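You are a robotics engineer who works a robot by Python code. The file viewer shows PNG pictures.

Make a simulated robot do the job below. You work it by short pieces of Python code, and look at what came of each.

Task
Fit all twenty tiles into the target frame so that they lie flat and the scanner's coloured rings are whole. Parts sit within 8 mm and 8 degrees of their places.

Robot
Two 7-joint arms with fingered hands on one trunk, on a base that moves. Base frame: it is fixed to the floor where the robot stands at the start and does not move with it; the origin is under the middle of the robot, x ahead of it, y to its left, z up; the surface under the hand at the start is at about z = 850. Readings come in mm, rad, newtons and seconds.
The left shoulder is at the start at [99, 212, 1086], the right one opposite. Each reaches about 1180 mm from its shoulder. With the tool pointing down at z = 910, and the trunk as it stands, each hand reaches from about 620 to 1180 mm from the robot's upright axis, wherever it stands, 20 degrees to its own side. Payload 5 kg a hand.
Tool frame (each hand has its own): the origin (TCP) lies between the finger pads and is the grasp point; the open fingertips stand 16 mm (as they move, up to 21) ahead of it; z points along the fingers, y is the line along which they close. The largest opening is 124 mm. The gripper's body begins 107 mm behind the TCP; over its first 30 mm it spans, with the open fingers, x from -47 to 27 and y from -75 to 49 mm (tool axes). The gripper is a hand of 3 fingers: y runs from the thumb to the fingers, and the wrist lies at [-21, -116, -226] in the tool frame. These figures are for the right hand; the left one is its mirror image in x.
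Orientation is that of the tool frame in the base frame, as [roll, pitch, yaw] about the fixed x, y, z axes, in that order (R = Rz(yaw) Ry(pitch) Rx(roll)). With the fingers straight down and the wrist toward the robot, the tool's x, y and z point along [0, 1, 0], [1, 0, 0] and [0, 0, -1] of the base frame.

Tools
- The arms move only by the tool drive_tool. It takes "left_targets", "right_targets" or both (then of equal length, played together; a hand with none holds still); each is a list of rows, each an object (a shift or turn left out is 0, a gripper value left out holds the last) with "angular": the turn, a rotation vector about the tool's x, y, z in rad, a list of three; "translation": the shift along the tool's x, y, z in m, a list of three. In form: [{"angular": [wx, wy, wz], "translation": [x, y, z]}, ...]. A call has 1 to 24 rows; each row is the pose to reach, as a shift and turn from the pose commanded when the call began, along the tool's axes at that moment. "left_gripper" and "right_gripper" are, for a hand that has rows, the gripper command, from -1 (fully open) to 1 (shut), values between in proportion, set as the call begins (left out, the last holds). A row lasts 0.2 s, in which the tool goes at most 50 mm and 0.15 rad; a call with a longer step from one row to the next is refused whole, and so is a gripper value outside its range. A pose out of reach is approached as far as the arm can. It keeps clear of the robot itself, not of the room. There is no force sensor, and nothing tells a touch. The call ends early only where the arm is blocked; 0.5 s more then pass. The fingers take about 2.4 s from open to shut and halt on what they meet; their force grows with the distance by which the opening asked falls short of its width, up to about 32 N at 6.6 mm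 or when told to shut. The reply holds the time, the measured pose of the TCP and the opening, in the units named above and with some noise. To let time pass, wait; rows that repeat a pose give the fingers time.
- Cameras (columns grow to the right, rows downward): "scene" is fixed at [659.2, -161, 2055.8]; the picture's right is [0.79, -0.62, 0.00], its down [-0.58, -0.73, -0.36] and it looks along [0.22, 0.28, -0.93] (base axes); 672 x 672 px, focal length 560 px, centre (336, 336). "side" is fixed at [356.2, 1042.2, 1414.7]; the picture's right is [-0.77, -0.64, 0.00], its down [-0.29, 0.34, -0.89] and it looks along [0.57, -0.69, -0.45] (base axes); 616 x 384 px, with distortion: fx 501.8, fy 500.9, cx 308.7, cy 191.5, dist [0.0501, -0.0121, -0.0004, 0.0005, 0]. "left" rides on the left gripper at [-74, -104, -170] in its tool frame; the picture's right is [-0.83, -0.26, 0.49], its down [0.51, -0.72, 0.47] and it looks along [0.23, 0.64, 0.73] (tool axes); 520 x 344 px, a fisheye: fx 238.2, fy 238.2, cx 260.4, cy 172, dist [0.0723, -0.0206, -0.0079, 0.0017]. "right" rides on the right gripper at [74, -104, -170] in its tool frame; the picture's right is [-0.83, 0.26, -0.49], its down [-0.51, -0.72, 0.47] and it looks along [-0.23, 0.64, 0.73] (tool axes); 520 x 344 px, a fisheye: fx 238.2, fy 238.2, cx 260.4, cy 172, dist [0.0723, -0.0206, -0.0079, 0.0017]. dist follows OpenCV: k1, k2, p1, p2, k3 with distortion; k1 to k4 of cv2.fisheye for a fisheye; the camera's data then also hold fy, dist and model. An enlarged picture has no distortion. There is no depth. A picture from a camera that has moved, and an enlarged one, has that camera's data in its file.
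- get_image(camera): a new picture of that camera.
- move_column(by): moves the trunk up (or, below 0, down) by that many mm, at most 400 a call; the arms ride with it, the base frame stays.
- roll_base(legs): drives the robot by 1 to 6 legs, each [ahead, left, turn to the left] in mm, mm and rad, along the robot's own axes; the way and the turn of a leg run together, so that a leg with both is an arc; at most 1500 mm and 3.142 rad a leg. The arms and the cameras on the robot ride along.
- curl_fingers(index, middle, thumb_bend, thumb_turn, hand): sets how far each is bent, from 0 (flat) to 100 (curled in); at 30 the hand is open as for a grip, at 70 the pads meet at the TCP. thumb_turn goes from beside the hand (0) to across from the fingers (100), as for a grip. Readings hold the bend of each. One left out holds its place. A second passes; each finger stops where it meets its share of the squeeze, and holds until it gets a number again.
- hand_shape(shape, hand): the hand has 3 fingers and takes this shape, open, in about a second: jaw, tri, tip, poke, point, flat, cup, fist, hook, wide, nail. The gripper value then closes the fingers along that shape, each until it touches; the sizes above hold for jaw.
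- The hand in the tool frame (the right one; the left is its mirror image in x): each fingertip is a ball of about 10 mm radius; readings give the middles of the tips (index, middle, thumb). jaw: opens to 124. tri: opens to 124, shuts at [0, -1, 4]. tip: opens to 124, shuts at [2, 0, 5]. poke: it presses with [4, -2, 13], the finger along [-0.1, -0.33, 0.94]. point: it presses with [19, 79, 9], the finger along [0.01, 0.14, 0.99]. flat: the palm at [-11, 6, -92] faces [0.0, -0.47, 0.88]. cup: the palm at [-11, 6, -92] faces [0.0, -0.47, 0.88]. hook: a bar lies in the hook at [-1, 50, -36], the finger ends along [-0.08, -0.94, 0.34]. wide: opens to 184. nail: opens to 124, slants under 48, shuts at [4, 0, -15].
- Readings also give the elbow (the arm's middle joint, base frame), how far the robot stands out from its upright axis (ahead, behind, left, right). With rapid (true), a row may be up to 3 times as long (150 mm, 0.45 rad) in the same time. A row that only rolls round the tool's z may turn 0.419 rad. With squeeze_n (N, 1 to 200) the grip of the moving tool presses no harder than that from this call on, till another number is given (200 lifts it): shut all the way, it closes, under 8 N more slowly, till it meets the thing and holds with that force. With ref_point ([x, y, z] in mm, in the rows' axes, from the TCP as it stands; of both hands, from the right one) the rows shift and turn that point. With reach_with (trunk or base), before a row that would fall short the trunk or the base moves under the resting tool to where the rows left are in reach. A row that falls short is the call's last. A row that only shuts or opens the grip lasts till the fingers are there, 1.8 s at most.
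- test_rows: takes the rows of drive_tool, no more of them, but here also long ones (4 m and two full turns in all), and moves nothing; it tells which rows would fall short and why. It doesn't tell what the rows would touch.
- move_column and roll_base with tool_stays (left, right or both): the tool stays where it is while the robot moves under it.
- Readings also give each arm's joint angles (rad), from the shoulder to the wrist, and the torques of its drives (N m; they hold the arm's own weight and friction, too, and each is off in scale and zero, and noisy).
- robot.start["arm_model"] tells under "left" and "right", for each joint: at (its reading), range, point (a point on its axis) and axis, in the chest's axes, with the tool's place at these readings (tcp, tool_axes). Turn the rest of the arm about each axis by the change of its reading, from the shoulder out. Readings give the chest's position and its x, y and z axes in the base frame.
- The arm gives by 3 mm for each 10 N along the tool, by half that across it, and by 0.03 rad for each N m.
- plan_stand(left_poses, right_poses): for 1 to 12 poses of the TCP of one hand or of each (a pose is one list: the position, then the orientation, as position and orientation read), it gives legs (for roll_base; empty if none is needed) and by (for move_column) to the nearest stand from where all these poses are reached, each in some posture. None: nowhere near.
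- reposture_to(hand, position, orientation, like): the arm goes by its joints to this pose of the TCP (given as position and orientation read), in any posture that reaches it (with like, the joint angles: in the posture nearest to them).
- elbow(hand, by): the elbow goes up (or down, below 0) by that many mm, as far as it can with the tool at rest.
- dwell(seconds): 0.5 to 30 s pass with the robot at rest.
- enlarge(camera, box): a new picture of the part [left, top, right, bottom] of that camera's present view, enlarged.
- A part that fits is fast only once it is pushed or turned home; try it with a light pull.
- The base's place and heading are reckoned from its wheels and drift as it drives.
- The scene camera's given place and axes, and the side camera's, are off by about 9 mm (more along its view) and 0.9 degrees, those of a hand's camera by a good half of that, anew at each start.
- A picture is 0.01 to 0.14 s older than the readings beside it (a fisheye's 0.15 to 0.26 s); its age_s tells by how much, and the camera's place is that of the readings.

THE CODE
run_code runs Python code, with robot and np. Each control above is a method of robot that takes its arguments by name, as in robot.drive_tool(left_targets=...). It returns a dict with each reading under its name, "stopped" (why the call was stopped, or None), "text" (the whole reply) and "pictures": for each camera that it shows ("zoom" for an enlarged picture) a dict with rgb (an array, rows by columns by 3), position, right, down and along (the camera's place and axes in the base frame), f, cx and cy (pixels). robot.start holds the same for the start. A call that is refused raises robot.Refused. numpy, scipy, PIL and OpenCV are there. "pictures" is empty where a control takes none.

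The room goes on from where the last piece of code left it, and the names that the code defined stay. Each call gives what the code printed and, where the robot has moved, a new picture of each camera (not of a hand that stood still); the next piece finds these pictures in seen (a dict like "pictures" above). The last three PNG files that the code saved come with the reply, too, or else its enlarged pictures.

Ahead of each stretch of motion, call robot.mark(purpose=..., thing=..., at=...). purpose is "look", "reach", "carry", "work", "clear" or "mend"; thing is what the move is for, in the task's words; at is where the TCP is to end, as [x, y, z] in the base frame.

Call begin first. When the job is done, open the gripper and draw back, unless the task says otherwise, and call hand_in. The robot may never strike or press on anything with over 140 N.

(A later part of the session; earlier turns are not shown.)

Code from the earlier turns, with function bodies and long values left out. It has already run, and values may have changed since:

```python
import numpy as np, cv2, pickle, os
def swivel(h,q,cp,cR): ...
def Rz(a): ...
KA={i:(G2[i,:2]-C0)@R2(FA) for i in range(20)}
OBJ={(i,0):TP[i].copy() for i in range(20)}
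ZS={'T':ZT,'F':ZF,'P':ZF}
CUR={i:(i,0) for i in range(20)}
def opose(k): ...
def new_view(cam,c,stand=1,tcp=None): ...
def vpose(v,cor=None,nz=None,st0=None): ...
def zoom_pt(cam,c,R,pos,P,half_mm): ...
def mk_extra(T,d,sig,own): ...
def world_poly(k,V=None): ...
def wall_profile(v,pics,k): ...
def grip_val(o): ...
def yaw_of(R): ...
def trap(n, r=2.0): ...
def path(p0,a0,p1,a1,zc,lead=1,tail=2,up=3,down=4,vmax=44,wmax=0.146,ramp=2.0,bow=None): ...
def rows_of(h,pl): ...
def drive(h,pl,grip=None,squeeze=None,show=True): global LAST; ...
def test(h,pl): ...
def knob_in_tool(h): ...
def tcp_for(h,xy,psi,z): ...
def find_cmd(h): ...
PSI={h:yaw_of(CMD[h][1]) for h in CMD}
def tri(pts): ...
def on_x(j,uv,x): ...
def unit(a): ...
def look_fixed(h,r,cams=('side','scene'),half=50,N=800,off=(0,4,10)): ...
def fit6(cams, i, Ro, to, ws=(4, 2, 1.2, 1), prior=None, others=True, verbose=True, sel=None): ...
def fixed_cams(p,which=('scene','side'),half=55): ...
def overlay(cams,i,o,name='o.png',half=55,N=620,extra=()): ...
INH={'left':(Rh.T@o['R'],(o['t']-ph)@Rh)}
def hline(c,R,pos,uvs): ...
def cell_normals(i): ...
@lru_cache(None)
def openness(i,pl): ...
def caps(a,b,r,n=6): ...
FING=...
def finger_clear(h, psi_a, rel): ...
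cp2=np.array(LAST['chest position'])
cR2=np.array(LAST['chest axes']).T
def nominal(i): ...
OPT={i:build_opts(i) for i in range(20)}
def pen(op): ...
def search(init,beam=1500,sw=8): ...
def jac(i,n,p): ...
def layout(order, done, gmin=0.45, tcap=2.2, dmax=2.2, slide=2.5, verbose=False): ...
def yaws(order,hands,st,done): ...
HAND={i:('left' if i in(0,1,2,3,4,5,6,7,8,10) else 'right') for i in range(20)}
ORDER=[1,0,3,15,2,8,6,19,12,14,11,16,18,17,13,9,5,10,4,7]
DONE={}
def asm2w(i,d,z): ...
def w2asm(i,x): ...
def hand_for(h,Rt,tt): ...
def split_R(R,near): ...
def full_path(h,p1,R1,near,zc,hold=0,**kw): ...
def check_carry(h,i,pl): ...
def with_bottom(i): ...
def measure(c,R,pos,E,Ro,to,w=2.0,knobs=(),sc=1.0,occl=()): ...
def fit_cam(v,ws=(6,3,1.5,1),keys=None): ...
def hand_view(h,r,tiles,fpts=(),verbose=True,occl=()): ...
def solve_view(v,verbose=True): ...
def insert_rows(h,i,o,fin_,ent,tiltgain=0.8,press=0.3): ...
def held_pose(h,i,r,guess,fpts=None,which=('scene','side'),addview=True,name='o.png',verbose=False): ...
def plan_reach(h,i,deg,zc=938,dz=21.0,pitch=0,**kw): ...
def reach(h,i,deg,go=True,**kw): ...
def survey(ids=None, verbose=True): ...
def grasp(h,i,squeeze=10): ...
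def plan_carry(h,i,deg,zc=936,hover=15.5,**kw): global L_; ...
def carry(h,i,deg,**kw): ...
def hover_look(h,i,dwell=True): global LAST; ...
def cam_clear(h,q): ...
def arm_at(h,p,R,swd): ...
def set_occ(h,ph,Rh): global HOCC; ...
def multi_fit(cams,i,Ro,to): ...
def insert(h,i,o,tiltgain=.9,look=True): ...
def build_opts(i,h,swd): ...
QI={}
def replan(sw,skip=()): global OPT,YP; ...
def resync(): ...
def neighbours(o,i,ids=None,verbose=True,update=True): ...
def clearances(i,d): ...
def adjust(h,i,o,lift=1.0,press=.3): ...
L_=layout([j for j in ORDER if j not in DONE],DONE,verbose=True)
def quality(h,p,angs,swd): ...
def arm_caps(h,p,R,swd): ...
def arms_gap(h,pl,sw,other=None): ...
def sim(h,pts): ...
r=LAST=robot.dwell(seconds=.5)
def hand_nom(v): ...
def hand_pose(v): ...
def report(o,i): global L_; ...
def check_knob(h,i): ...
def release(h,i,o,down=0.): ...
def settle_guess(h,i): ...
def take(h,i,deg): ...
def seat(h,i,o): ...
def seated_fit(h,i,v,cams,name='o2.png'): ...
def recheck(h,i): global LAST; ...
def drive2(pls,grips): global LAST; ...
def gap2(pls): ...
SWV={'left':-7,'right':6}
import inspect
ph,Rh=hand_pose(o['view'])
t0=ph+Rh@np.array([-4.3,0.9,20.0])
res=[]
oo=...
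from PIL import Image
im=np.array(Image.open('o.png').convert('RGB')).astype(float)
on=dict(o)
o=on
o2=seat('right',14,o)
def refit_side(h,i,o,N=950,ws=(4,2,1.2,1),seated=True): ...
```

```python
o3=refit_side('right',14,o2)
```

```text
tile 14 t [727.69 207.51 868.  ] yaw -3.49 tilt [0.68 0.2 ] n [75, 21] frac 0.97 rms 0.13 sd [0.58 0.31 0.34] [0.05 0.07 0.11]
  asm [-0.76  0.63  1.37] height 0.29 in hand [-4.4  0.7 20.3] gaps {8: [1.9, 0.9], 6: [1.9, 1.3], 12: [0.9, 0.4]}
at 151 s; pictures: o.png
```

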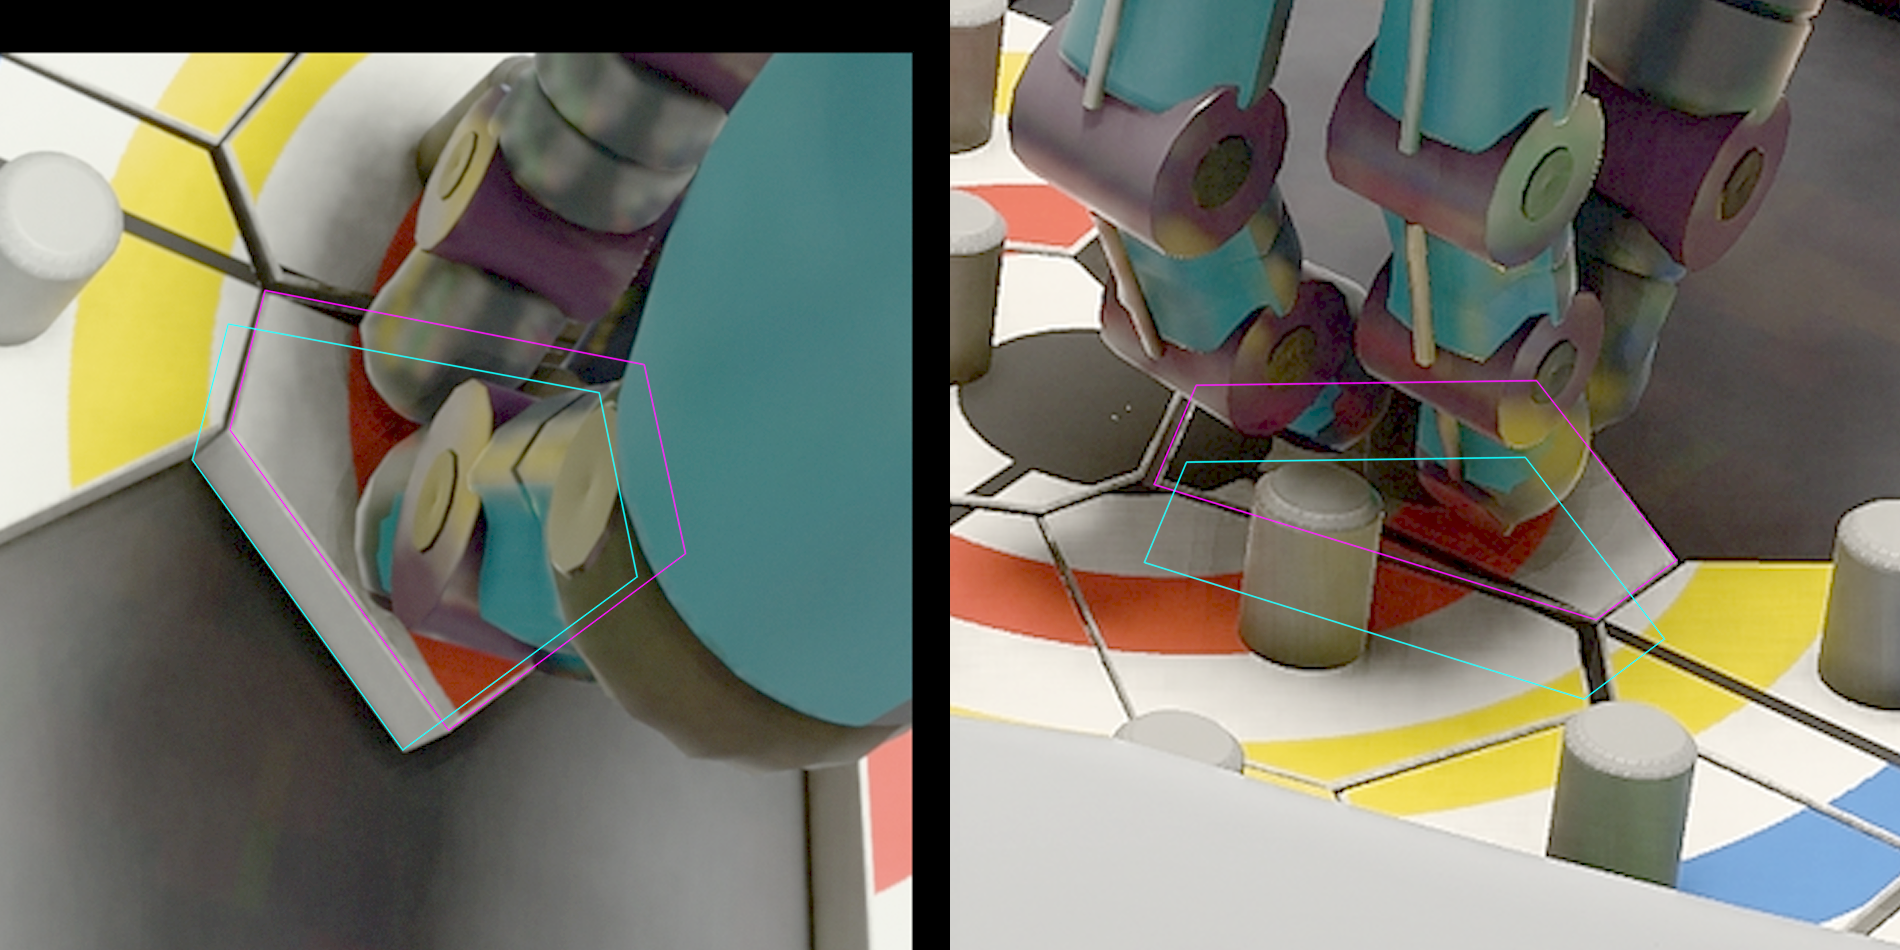

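```python
o2=o3
replan({'left':-9,'right':SWV['right']},skip=[14])
```

```text
11 right 110 > 31 fingers 5.6 [  0.41   0.41  71.18 110.  ]
16 right 160 > -6 fingers 7.9 [  0.36   0.22  68.92 110.  ]
18 right -10 > 109 fingers 9.0 [  0.52   0.57 110.   110.  ]
17 right 90 > 69 fingers 6.2 [  0.3    0.39  71.7  110.  ]
13 right 60 > 46 fingers 9.0 [  0.41   0.46  91.05 110.  ]
9 right -30 > 124 fingers 9.0 [  0.75   0.66 110.    92.92]
5 left -90 > -59 fingers 9.0 [  0.7    0.46  75.68 110.  ]
10 left -10 > -78 fingers 8.0 [  0.68   0.79 110.   110.  ]
4 left 20 > 4 fingers 9.0 [  0.67   0.34 110.   110.  ]
7 left -40 > -17 fingers 9.0 [  1.11   0.55 110.   110.  ]
at 151 s; pictures: none, as the robot has not moved
```

```python
release('right',14,o2)
r=reach('right',11,95); k=check_knob('right',11); survey()
```

```text
reach right 11 18 rows; every row is in reach
right t 156.1 pos [1067.5 -113.1  881.6] err [ 0.8  0.1 -0.4] [ 1.3  3.1 -0.7] open 18.4 elbow [ 672. -314. 1182.] q [ 1.7   0.65 -1.44  0.93  2.08 -1.34 -1.52] chest z 1291.5
  knob in tool [-3.5  1.3 23.3] n [131] frac 0.98 swivel -4 cam [82. 75.]
  placed 1 277 0.07 moved [ 0.44  0.37 -0.69] asm [-0.47  0.83  0.14]
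  placed 0 244 0.07 moved [ 0.02 -0.   -0.  ] asm [0.81 0.22 0.3 ]
  placed 3 286 0.12 moved [ 0.78 -0.08  0.09] asm [0.73 0.83 0.07]
  placed 15 272 0.08 moved [ 0. -0.  0.] asm [0.84 0.04 0.03]
  placed 2 277 0.08 moved [ 0.02  0.03 -0.01] asm [-0.09  0.16  0.82]
  placed 8 227 0.07 moved [0.31 0.63 0.1 ] asm [0.48 1.89 0.32]
  placed 6 252 0.06 moved [ 0.01 -0.   -0.03] asm [ 0.14 -0.03  0.14]
  placed 19 289 0.07 moved [ 0. -0.  0.] asm [ 0.82 -0.17 -0.06]
  placed 12 263 0.10 moved [-0.04 -0.07  0.02] asm [-0.59 -0.15 -0.06]
  placed 14 180 0.06 moved [ 0.37 -0.61 -0.28] asm [-0.34  0.05  1.09]
at 156 s; pictures: scene, right, side, k.png
```

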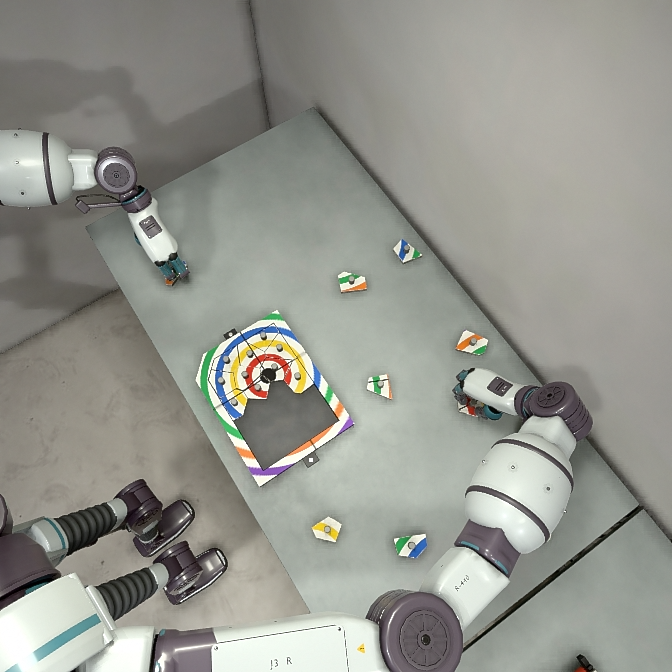

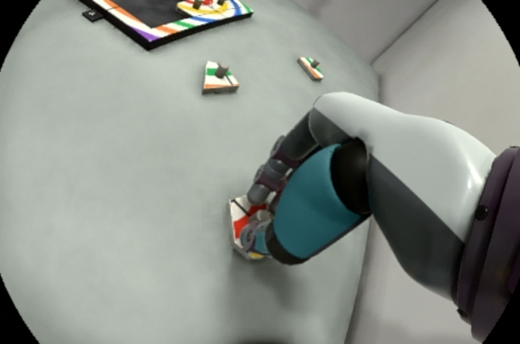

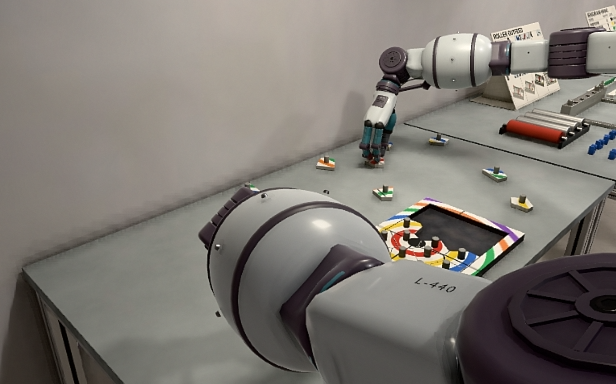

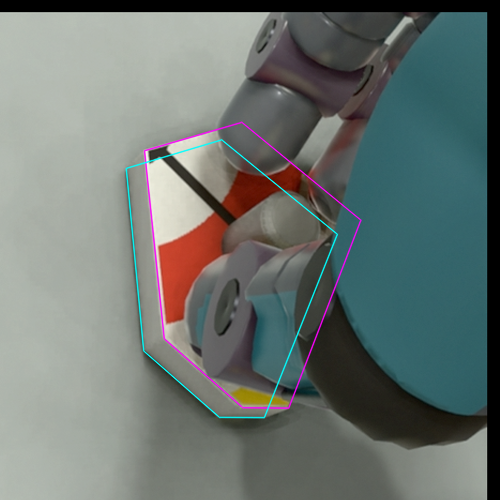

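```python
print(FING.round(1)[::max(1,len(FING)//20)])
F_=OBJ['F'][2]
def fc_all(i,h,deg,ids):
    return {j:round(float(finger_clear(h,np.radians(deg)-F_,KA[j]-KA[i])),1) for j in ids if j!=i and np.linalg.norm(KA[j]-KA[i])<90}
print('14',fc_all(14,'right',77,list(DONE)))
print('12',fc_all(12,'right',3,[j for j in DONE if j!=14]))
print('6',fc_all(6,'left',-134,[1,0,3,15,2,8]))
dn=list(DONE)
for i in ORDER:
    if i in DONE: continue
    h=HAND[i]
    print(i,h,'plan',round(YP[i][1]),' '.join('%d:%.0f'%(d,min([30]+list(fc_all(i,h,d,dn).values()))) for d in (range(-30,150,10) if h=='right' else range(-130,50,10))))
    dn.append(i)
```

```text
[[ 15.5  16.5   5.    9.8]
 [ 15.5  19.6   2.7   9.8]
 [ 15.5  22.7   0.4   9.8]
 [ 15.5  25.8  -1.9   9.8]
 [ 15.5  28.9  -4.2   9.8]
 [ 15.5  32.   -6.5   9.8]
 [  9.   32.   -6.5  10. ]
 [ 15.5  32.   -6.5  10. ]
 [ 22.   32.   -6.5  10. ]
 [ 15.5  32.   -6.5  10. ]
 [ 15.6  35.6 -12.6  10. ]
 [ 15.7  39.2 -18.7  10. ]
 [ 15.8  42.8 -24.8  10. ]
 [ 15.9  46.4 -30.9  10. ]
 [ 16.   50.  -37.   10. ]
 [ -9.   17.    4.5   9.8]
 [ -9.   18.4   1.    9.8]
 [ -9.   19.8  -2.5   9.8]
 [ -9.   21.2  -6.    9.8]
 [ -9.   22.6  -9.5   9.8]
 [ -9.   24.  -13.    9.8]
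 [-15.   24.  -13.   10. ]
 [ -9.   24.  -13.   10. ]
 [ -3.   24.  -13.   10. ]
 [  0.  -17.    3.5  11. ]
 [  0.  -18.8  -1.6  11. ]
 [  0.  -20.6  -6.7  11. ]
 [  0.  -22.4 -11.8  11. ]
 [  0.  -24.2 -16.9  11. ]
 [  0.  -26.  -22.   11. ]]
14 {3: 31.0, 2: 40.7, 8: 4.2, 6: 17.1, 19: 63.5, 12: 34.1}
12 {2: 26.3, 8: 22.1}
6 {0: 38.7, 3: 38.1, 15: 7.5, 8: 29.7}
11 right plan 31 -30:6 -20:8 -10:11 0:11 10:10 20:8 30:6 40:6 50:8 60:12 70:10 80:8 90:8 100:8 110:9 120:5 130:3 140:2
16 right plan -6 -30:10 -20:11 -10:8 0:7 10:6 20:6 30:8 40:4 50:1 60:1 70:-0 80:-1 90:-1 100:2 110:6 120:8 130:5 140:4
18 right plan 109 -30:13 -20:11 -10:10 0:10 10:12 20:9 30:6 40:4 50:3 60:1 70:1 80:3 90:7 100:12 110:15 120:15 130:17 140:21
17 right plan 69 -30:10 -20:8 -10:8 0:9 10:10 20:12 30:10 40:8 50:6 60:6 70:6 80:6 90:3 100:1 110:0 120:-1 130:-1 140:-0
13 right plan 46 -30:18 -20:19 -10:17 0:17 10:17 20:17 30:13 40:11 50:10 60:10 70:11 80:10 90:6 100:4 110:3 120:1 130:1 140:2
9 right plan 124 -30:30 -20:27 -10:25 0:23 10:23 20:24 30:25 40:22 50:20 60:18 70:16 80:15 90:16 100:17 110:16 120:14 130:14 140:17
5 left plan -59 -130:8 -120:7 -110:5 -100:4 -90:5 -80:6 -70:9 -60:12 -50:15 -40:12 -30:10 -20:7 -10:6 0:6 10:7 20:9 30:7 40:2
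10 left plan -78 -130:8 -120:11 -110:15 -100:16 -90:12 -80:9 -70:5 -60:2 -50:-0 -40:-2 -30:-1 -20:0 -10:3 0:6 10:10 20:11 30:8 40:8
4 left plan 4 -130:14 -120:17 -110:21 -100:21 -90:22 -80:23 -70:20 -60:16 -50:13 -40:11 -30:10 -20:9 -10:10 0:12 10:15 20:19 30:18 40:14
7 left plan -17 -130:9 -120:8 -110:9 -100:10 -90:13 -80:16 -70:20 -60:23 -50:20 -40:17 -30:14 -20:13 -10:12 0:13 10:8 20:4 30:1 40:1
at 156 s; pictures: none, as the robot has not moved
```

```python
o=take('right',11,16)
```

```text
tips [[7.8, 9.5, 4.3], [-16.1, 11.6, 5.0], [-0.1, -12.3, 3.1]] opening 4.3
  in hand [-4.5  2.6 20.2] tilt [0.3 0.2] turned -4.1 shift [1.  2.9 1.5] n [129] frac 0.98
11:2.1 16:2.1 18:1.5 17:2.2 13:1.9 9:1.2 5:1.4 10:1.6 4:1.5 7:1.3
carry right 11 14 rows to 17 deg; clear 8.8; every row is in reach final [-0.02  0.59  0.03] entry [-0.15 -1.91]
  arms, wall (291, 90)
right t 160.8 pos [751.4 172.5 902.3] err [ 0.6  0.6 -1. ] [-0.3  0.2 -0.8] open 3.9 elbow [ 644. -326. 1144.] q [ 1.61  0.7  -1.64  2.35  0.49 -1.43  1.43] chest z 1291.8
  swivel -7 cam [-98.  53.]
BA rms 0.143 Z {'T': np.float64(861.77), 'F': np.float64(867.73), 'P': np.float64(867.73)} sdZ 0.92 sc 0.9978 F [762.3  217.91] -4.85 [0.29 0.28]
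  tile 11 t [756.48 170.31 883.26] yaw -3.89 tilt [1.47 0.16] n [126] frac 1.00 rms 0.07 sd [0.35 0.41 0.22] [0.17 0.07 0.31]
  tile 11 t [756.2  170.38 883.71] yaw -3.98 tilt [1.7  1.16] n [126, 105, 62] frac 0.98 rms 0.10 sd [0.15 0.16 0.09] [0.04 0.02 0.06]
  frame pts 1053 nz [-1.  -0.  -0.4 -0.5  0.7  0.2] in hand [-3.7  1.8 19.9] [-1.7  3. ] asm [-0.03 -1.28  0.87] height 15.98
  nb 6 [156, 11] frac 1.00 sd 0.16 asm [ 0.03 -0.06  0.23] was [ 0.14 -0.03  0.14] 
  nb 14 [168, 0] frac 1.00 sd 0.27 asm [-0.39  0.12  1.02] was [-0.34  0.05  1.09] 
  nb 19 [26, 187] frac 0.98 sd 0.12 asm [ 0.8  -0.08  0.  ] was [ 0.82 -0.17 -0.06] 
  entry [-0.21 -1.92  0.03] room 2.2 final [-0.19  0.58  0.03] error [0.18 0.65 0.84] tilt [1.7 1.2] hand-only diff [ 0.28 -0.07 -0.45] true-cmd [1.8 1.2 0.2]
at 161 s; pictures: scene, right, side, g.png, o.png
```

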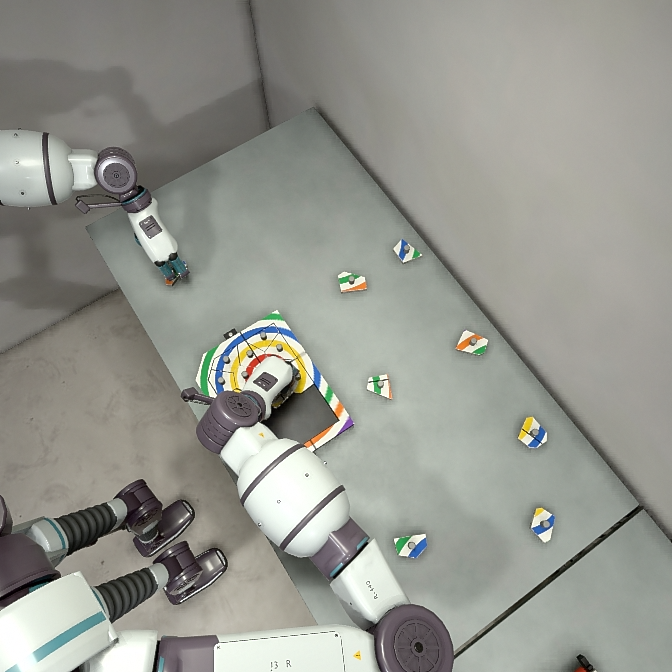

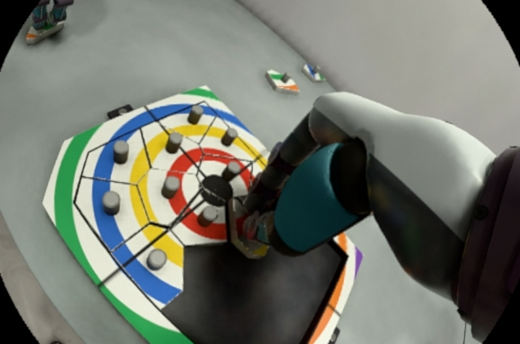

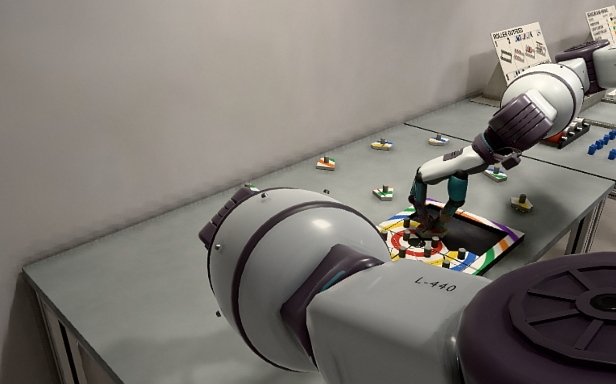

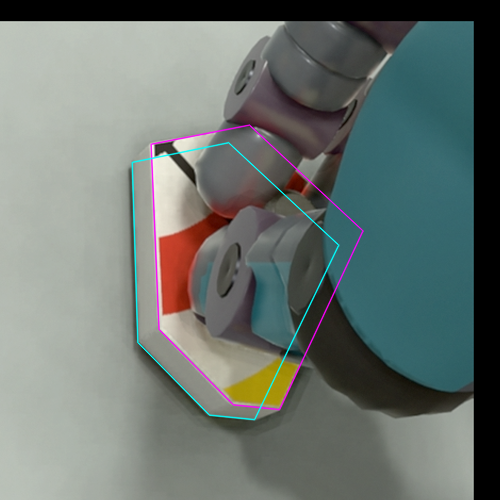

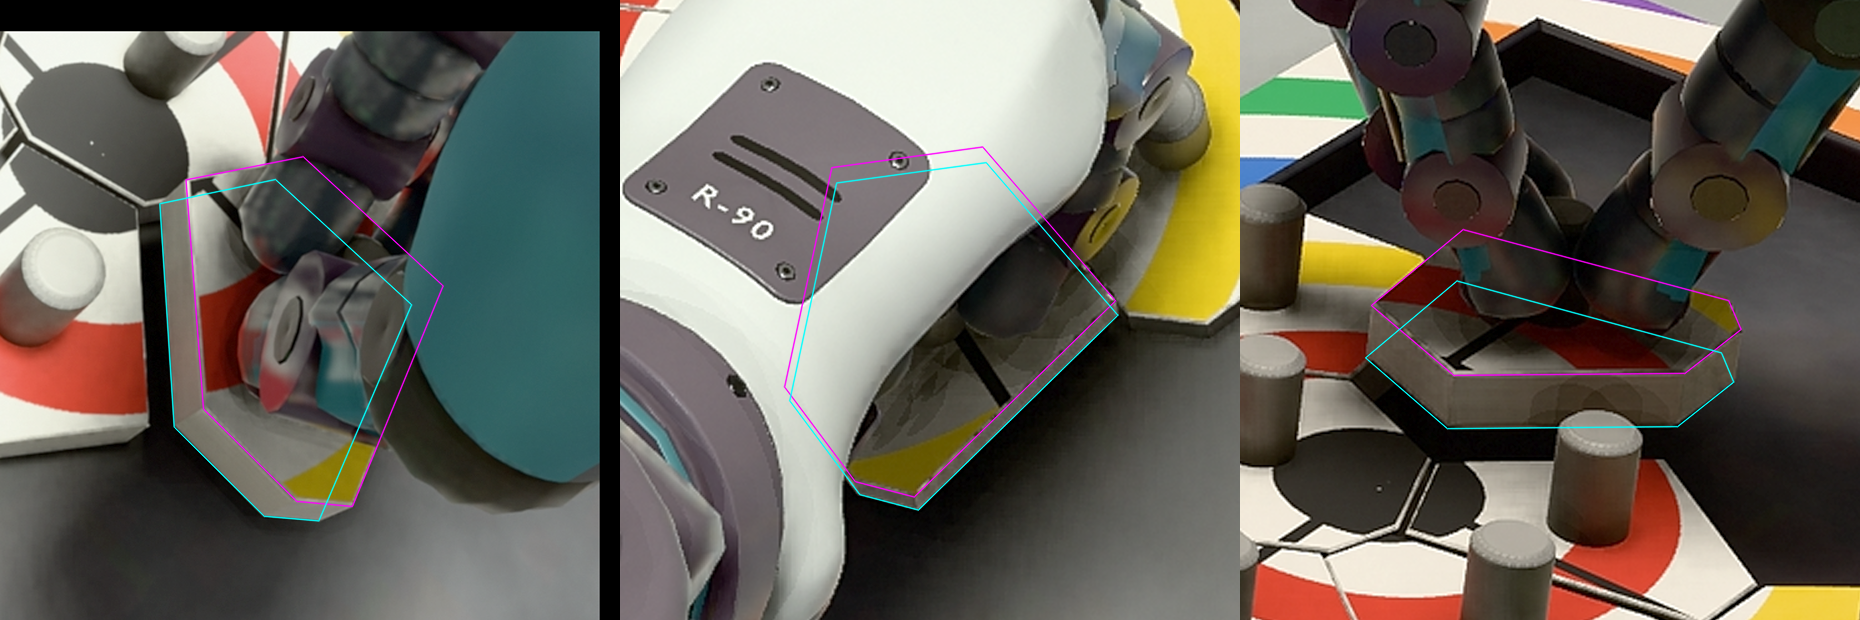

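```python
o2=seat('right',11,o)
```

```text
right t 163.0 pos [749.6 175.5 887.6] err [-0.9  1.1  1.5] [ 0.4 -3.   1. ] open 3.5 elbow [ 648. -318. 1134.] q [ 1.59  0.67 -1.66  2.33  0.43 -1.47  1.44] chest z 1291.8
  seated 11 asm [-0.24  0.53 -2.  ] height -0.15 (by grip -0.11) tilt [ 0.2 -0.6] n [79, 56] frac 0.95 rms 0.08 slip [ 0.2  0.1 -0. ]
  nb 6 [132, 39] frac 0.99 sd 0.15 asm [0.03 0.21 0.04] was [ 0.03 -0.06  0.23] 
  nb 14 [152, 0] frac 1.00 sd 0.32 asm [-0.56  0.47  0.73] was [-0.39  0.12  1.02] 
  nb 19 [14, 196] frac 1.00 sd 0.12 asm [ 0.8  -0.11  0.02] was [ 0.8  -0.08  0.  ] 
  off target [-0.04 -0.05 -2.03] gaps {19: [2.6, 1.3], 14: [2.2, 0.3], 6: [0.3, 1.3]}
at 164 s; pictures: scene, right, side, o2.png
```

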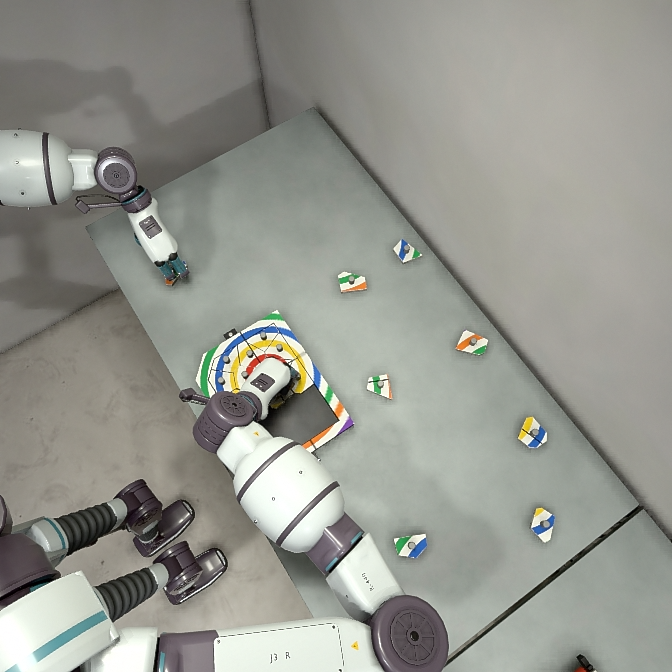

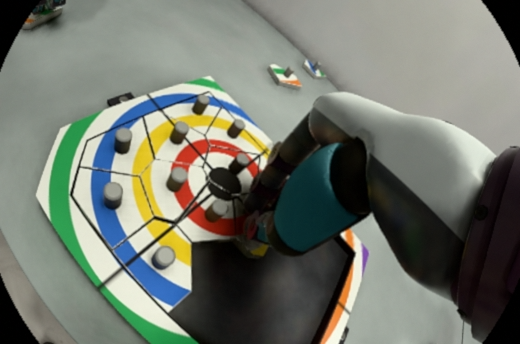

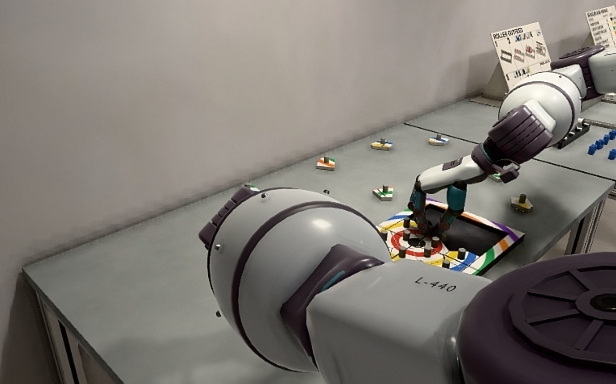

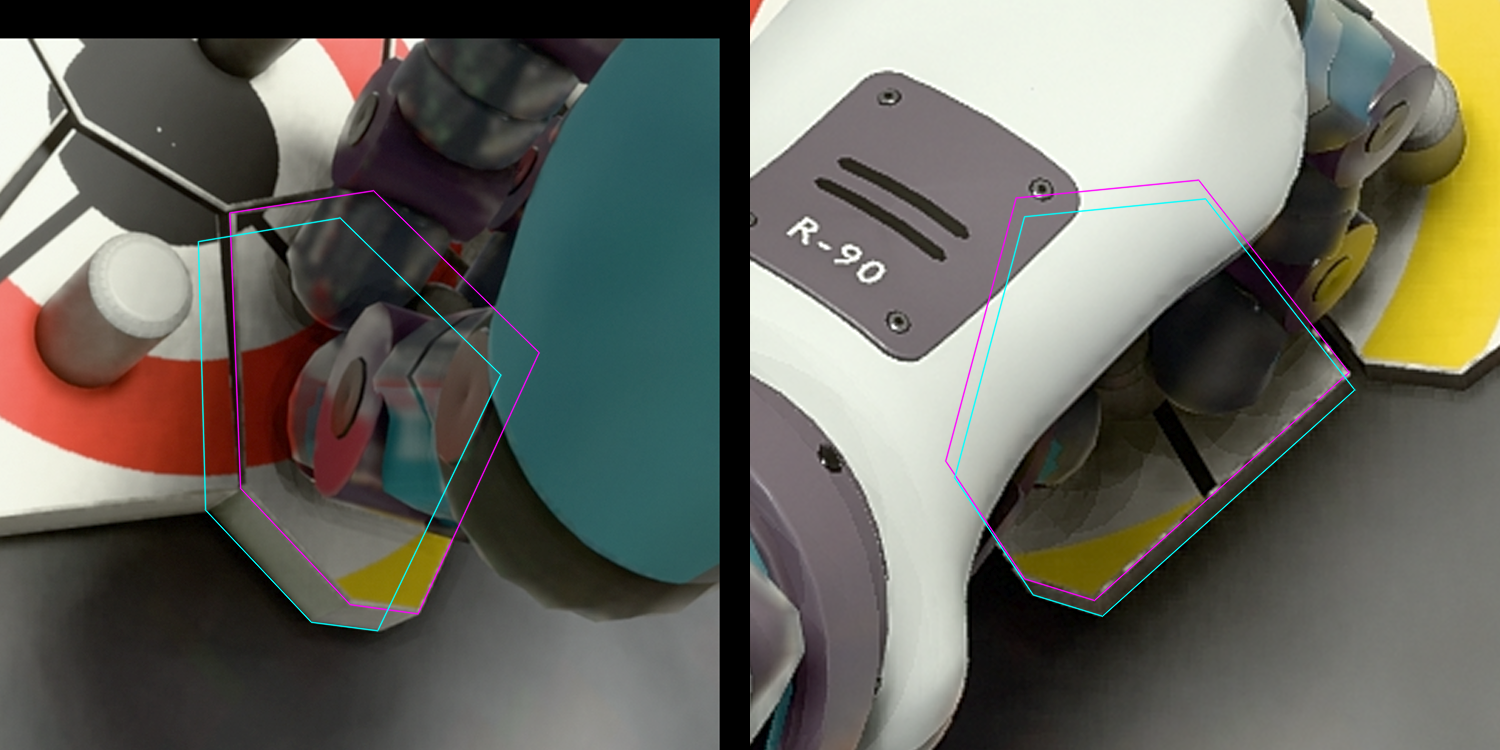

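```python
def rooms(i,o):
    rest=[j for j in ORDER if j not in DONE and j!=i]
    D=dict(DONE); D[i]=w2asm(i,np.r_[o['t'][:2],o['yaw']]); print('as is '); layout(rest,D,verbose=True)
    D[i]=L_[i][0]; print('on target '); layout(rest,D,verbose=True)
rooms(11,o2)
```

```text
as is 
16:1.8 18:1.6 17:1.9 13:2.2 9:1.2 5:1.2 10:1.3 4:1.3 7:1.2
on target 
16:2.0 18:1.8 17:2.1 13:1.9 9:1.2 5:1.4 10:1.6 4:1.5 7:1.4
at 164 s; pictures: none, as the robot has not moved
```

```python
replan({'left':-9,'right':SWV['right']},skip=[11])
for i in (16,17):
    print(i,OBJ[i,0].round(1),[(round(np.degrees(a)),round(np.degrees(b)),round(c,1),np.round(QI[i,h,round(a,3),round(b,3)],2).tolist()) for h,a,b,c,fc in OPT[i]])
```

```text
16 right 160 > -6 fingers 7.9 [  0.29   0.19  63.49 110.  ]
18 right -10 > 109 fingers 9.0 [  0.52   0.57 110.   110.  ]
17 right 90 > 69 fingers 6.2 [  0.3    0.39  69.41 110.  ]
13 right 60 > 46 fingers 9.0 [  0.41   0.46  89.31 110.  ]
9 right -30 > 124 fingers 9.0 [  0.72   0.66 110.    88.69]
5 left -90 > -59 fingers 9.0 [  0.7    0.46  75.68 110.  ]
10 left -10 > -78 fingers 8.0 [  0.68   0.79 110.   110.  ]
4 left 20 > 4 fingers 9.0 [  0.67   0.34 110.   110.  ]
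7 left -40 > -17 fingers 9.0 [  1.11   0.55 110.   110.  ]
16 [ 666.  -116.6    2.9] [(90, -76, np.float64(48.8), [0.61, -0.17, 92.85, 110.0]), (100, -66, np.float64(47.7), [0.68, -0.17, 84.71, 110.0]), (110, -56, np.float64(46.2), [0.72, -0.16, 76.62, 110.0]), (120, -46, np.float64(45.5), [0.63, -0.12, 69.42, 110.0]), (130, -36, np.float64(46.3), [0.54, -0.07, 64.0, 110.0]), (140, -26, np.float64(45.4), [0.45, -0.0, 61.08, 110.0]), (150, -16, np.float64(42.6), [0.37, 0.08, 60.99, 110.0]), (160, -6, np.float64(38.0), [0.29, 0.19, 63.49, 110.0]), (-100, 94, np.float64(54.8), [-0.18, 0.64, 110.0, 110.0]), (-90, 104, np.float64(53.5), [-0.17, 0.74, 110.0, 110.0]), (-80, 114, np.float64(51.4), [-0.15, 0.84, 110.0, 110.0]), (-70, 124, np.float64(49.2), [-0.1, 0.9, 110.0, 93.8])]
17 [ 1.0147e+03 -3.8150e+02  3.0000e-01] [(-60, -81, np.float64(32.8), [0.57, -0.2, 110.0, 110.0]), (-50, -71, np.float64(31.0), [0.68, -0.18, 110.0, 110.0]), (-40, -61, np.float64(29.5), [0.79, -0.16, 110.0, 110.0]), (-30, -51, np.float64(27.9), [0.9, -0.13, 110.0, 110.0]), (-20, -41, np.float64(25.9), [1.01, -0.08, 110.0, 110.0]), (-10, -31, np.float64(23.2), [1.09, -0.02, 110.0, 110.0]), (0, -21, np.float64(19.7), [1.11, 0.07, 110.0, 110.0]), (10, -11, np.float64(16.3), [1.06, 0.16, 110.0, 110.0]), (20, -1, np.float64(17.8), [1.0, 0.12, 110.0, 110.0]), (30, 9, np.float64(18.5), [0.92, 0.1, 110.0, 110.0]), (40, 19, np.float64(18.4), [0.84, 0.1, 110.0, 110.0]), (50, 29, np.float64(17.5), [0.75, 0.13, 94.18, 110.0]), (60, 39, np.float64(15.8), [0.65, 0.17, 84.41, 110.0]), (70, 49, np.float64(13.4), [0.54, 0.23, 75.38, 110.0]), (80, 59, np.float64(10.6), [0.43, 0.3, 69.63, 110.0]), (90, 69, np.float64(10.8), [0.3, 0.39, 69.41, 110.0]), (100, 79, np.float64(16.4), [0.15, 0.48, 75.19, 110.0]), (110, 89,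 np.float64(24.8), [-0.06, 0.57, 86.22, 110.0])]
at 164 s; pictures: none, as the robot has not moved
```

```python
release('right',11,o2)
r=reach('right',16,158); k=check_knob('right',16); survey()
```

```text
reach right 16 24 rows; every row is in reach
right t 169.8 pos [ 665.9 -121.7  881.5] err [ 0.4  0.4 -0.5] [ 3.8  1.3 -0.2] open 19.4 elbow [ 508. -470. 1243.] q [ 1.84  1.14 -1.82  2.05  1.98 -1.47 -1.94] chest z 1290.0
  knob in tool [-3.9  4.5 28.3] n [95] frac 0.95 swivel 10 cam [75. 82.]
  placed 1 277 0.08 moved [ 0.01  0.01 -0.  ] asm [-0.45  0.84  0.14]
  placed 0 244 0.07 moved [ 0. -0. -0.] asm [0.82 0.21 0.3 ]
  placed 3 284 0.12 moved [ 0. -0. -0.] asm [0.74 0.83 0.07]
  placed 15 271 0.08 moved [ 0. -0. -0.] asm [0.84 0.04 0.03]
  placed 2 277 0.08 moved [ 0.01  0.   -0.01] asm [-0.08  0.17  0.81]
  placed 8 231 0.07 moved [ 0.  0. -0.] asm [0.48 1.9  0.31]
  placed 6 252 0.06 moved [ 0.15 -0.09 -0.04] asm [ 0.19  0.13 -0.  ]
  placed 19 289 0.08 moved [ 0.02 -0.07 -0.07] asm [ 0.82 -0.17 -0.05]
  placed 12 265 0.10 moved [-0.  0.  0.] asm [-0.59 -0.15 -0.06]
  placed 14 180 0.07 moved [ 0.06 -0.22  0.05] asm [-0.49  0.26  0.78]
  placed 11 241 0.06 moved [-0.1  -0.26  0.11] asm [-0.32  0.26 -1.88]
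at 170 s; pictures: scene, right, side, k.png
```

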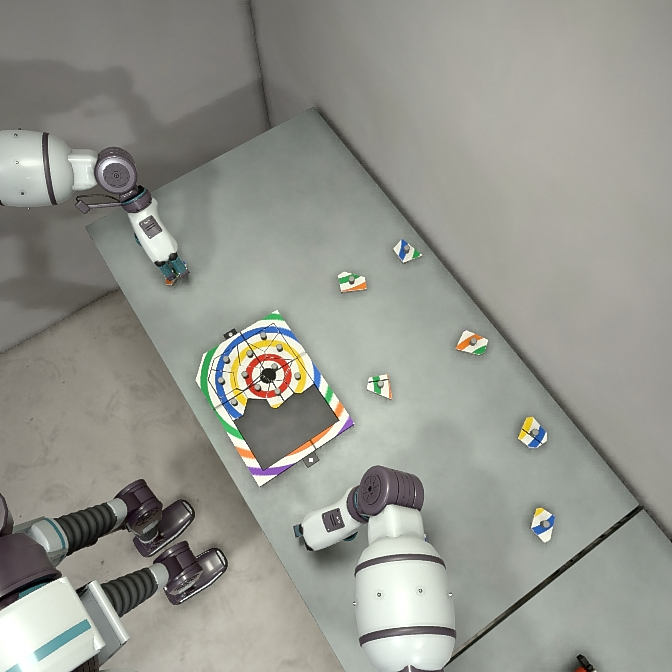

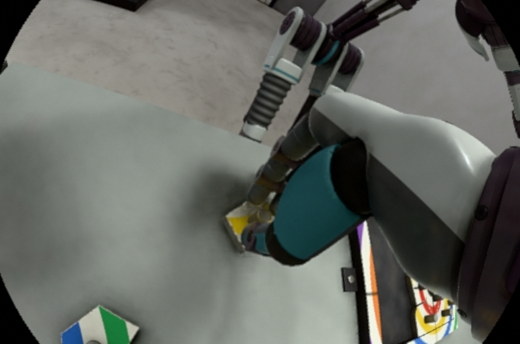

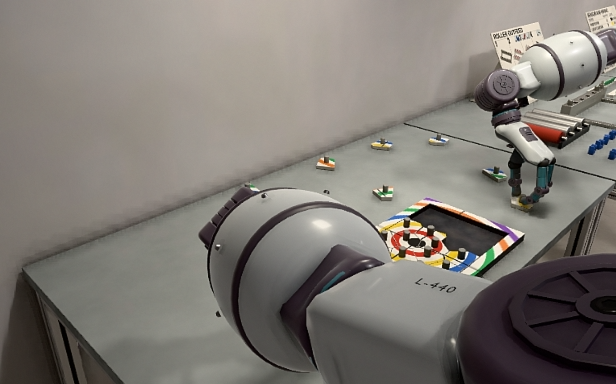

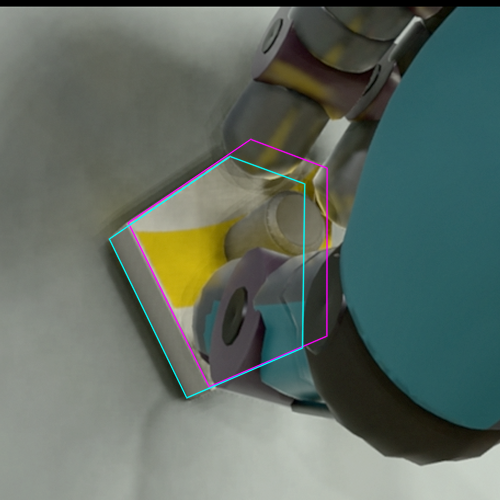

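```python
k=check_knob('right',16)
z=robot.enlarge(camera='side',box=[495,160,565,225])
```

```text
knob in tool [-3.9  4.4 28. ] n [92] frac 0.97 swivel 10 cam [75. 82.]
at 170 s; pictures: k.png
```

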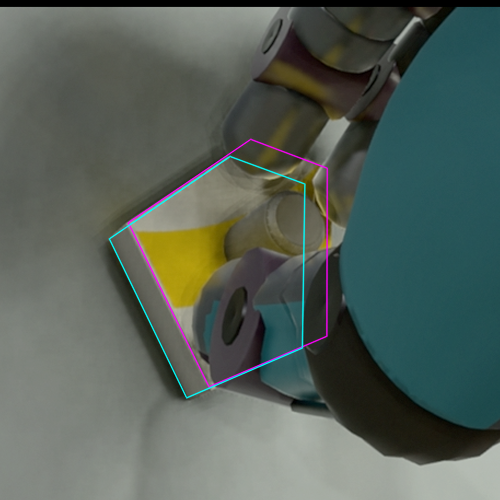

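```python
r=LAST; h='right'
c=robot.get_image(camera=h)['pictures'][h]; v=new_view(h,c,1,np.array(r[h+'_position'],float)); R,pos=vpose(v); ph,Rh=hand_pose(v)
Ro,to=opose(CUR[16]); print('expected from model',((to-ph)@Rh).round(1), to.round(1))
z=zoom_pt(h,c,R,pos,to,60); cams=[(z,R,pos)]+fixed_cams(to,('side',))
set_occ(h,ph,Rh)
oo=fit6(cams[:1],16,Ro,to,ws=(6,3,1.5,1),prior=(Ro,to,np.r_[.005,.005,.03,4,4,.3]))
print(((oo['t']-ph)@Rh).round(1))
set_occ(None,0,0)
overlay(cams,16,oo,'o.png',N=900)
```

```text
expected from model [-2.5  1.4 21. ] [ 666.  -116.6  861.8]
  tile 16 t [ 666.31 -116.89  861.7 ] yaw 165.64 tilt [ 0.23 -0.16] n [78] frac 0.83 rms 0.10 sd [0.26 0.27 0.24] [0.13 0.13 0.3 ]
[-2.3  0.9 21. ]
at 170 s; pictures: o.png
```

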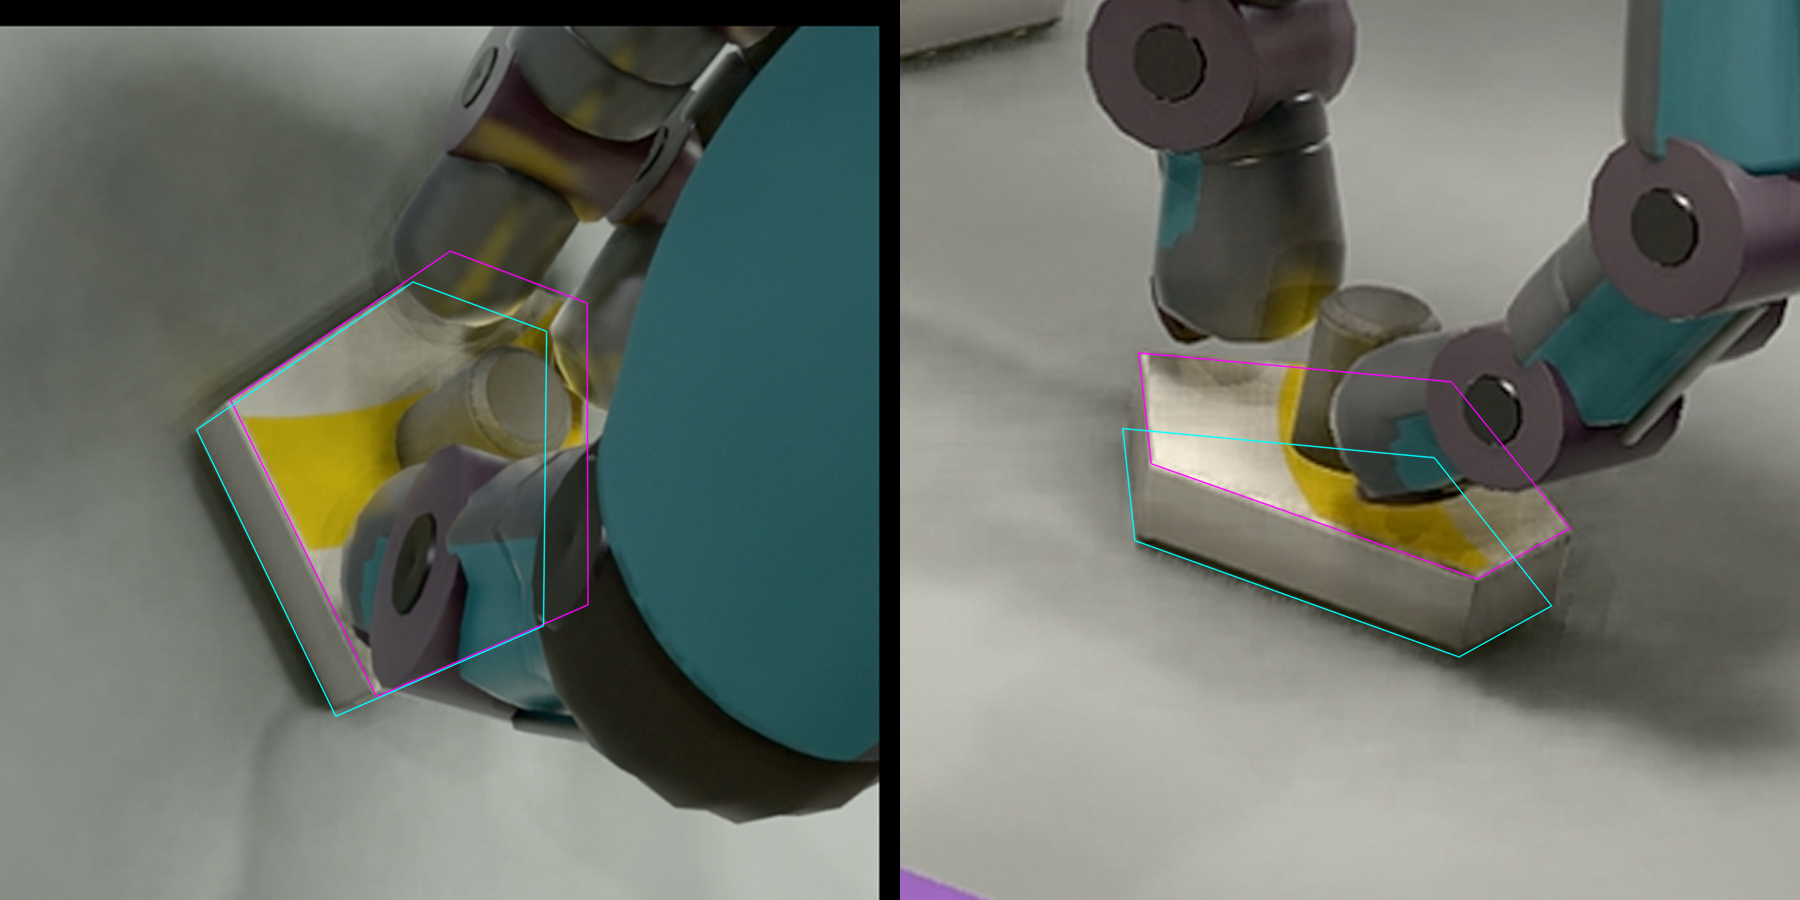

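```python
def carry2(h,i,deg):
    settle_guess(h,i); pl,a1,ok=plan_carry(h,i,deg); gp=arms_gap(h,pl,SWV); print('  arms, wall',gp); assert ok and gp[0]>40 and gp[1]>5
    robot.mark(purpose='carry',thing='tile',at=(pl[-1][0]-[0,0,15.5]).round().tolist())
    drive(h,pl); PSI[h]=a1; q=np.array(LAST[h+'_joint angles']); SWV[h]=np.degrees(swivel(h,q,cp2,cR2)); print('  swivel %.0f'%SWV[h],'cam',np.round(cam_clear(h,q)))
    o=hover_look(h,i); report(o,i); return o
def take(h,i,deg):
    global G_
    G_=g=grasp(h,i); assert g['frac']>.8 and g['n'][0]>40 and 18.3<INH[h][1][2]<22.3, 'check grip fit'
    return carry2(h,i,deg)
o=take('right',16,-8)
```

```text
tips [[8.1, 7.9, 5.5], [-16.1, 11.0, 5.0], [-0.1, -12.8, 3.0]] opening 3.5
  in hand [-4.3  0.8 20.2] tilt [ 2.5 -0.2] turned -2.0 shift [1.2 1.5 1.2] n [85] frac 0.99
16:1.7 18:1.7 17:1.8 13:2.2 9:1.1 5:1.2 10:1.3 4:1.2 7:1.1
carry right 16 24 rows to -8 deg; clear 18.8; right hand would fall short: row 17, 18, 19, 20, 21, 22 (row 17: joint 4 at its end (1 is at the shoulder); short by 15.0 mm and 0.14 rad; another posture of the arm reaches the last pose; with reach_with the robot looks for a place from which the rows are in reach) final [-0.38  0.46 -0.  ] entry [-1.5  -2.04]
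  arms, wall (269, 413)
Traceback (most recent call last):
  File "code120", line 10, in <module>
    o=take('right',16,-8)
  File "code120", line 9, in take
    return carry2(h,i,deg)
  File "code120", line 2, in carry2
    settle_guess(h,i); pl,a1,ok=plan_carry(h,i,deg); gp=arms_gap(h,pl,SWV); print('  arms, wall',gp); assert ok and gp[0]>40 and gp[1]>5
                                                                                                             ^^^^^^^^^^^^^^^^^^^^^^^^^^^
AssertionError
at 172 s; pictures: scene, right, side, g.png
```

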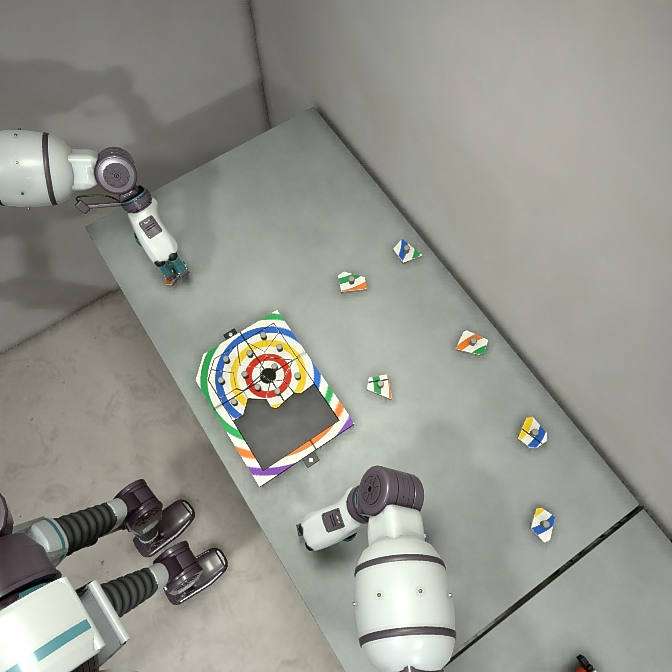

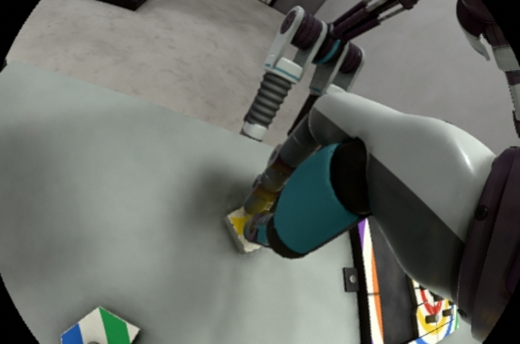

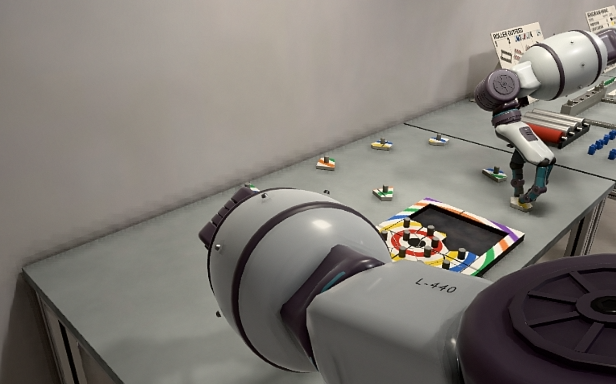

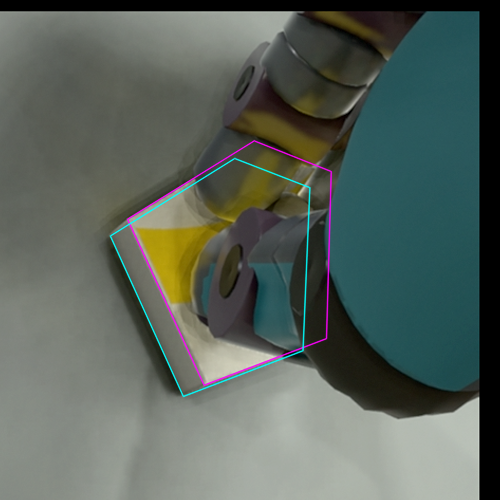

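```python
h='right'; i=16
pl,a1,ok=plan_carry(h,i,-8)
for p,R in pl: print(p.round(0),round(np.degrees(yaw_of(R))))
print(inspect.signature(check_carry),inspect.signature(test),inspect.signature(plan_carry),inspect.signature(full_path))
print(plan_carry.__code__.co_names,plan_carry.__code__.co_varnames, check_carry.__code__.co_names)
```

```text
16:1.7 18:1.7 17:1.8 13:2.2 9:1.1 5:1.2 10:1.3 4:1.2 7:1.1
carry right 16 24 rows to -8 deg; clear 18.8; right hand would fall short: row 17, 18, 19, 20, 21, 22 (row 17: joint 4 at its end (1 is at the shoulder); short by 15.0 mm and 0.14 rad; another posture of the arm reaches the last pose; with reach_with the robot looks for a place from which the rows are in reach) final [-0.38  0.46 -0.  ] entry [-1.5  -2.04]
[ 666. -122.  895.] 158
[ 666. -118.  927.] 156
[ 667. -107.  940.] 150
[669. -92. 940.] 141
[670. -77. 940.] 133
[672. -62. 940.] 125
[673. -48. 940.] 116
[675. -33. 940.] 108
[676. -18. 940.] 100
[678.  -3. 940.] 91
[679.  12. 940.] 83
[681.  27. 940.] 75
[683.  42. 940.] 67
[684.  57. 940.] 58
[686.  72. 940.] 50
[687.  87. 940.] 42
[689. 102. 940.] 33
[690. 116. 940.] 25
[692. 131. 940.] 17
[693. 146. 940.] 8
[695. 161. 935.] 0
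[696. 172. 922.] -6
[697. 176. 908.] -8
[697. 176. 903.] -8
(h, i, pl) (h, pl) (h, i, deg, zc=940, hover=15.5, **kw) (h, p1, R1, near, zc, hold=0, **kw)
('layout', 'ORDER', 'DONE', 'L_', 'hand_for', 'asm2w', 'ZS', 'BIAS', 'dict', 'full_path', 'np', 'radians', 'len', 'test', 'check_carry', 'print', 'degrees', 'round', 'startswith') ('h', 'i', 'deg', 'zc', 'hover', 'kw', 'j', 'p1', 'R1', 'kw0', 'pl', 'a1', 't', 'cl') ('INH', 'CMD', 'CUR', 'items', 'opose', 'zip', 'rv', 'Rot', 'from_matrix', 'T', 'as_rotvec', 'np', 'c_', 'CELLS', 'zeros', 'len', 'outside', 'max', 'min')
at 172 s; pictures: scene, side
```

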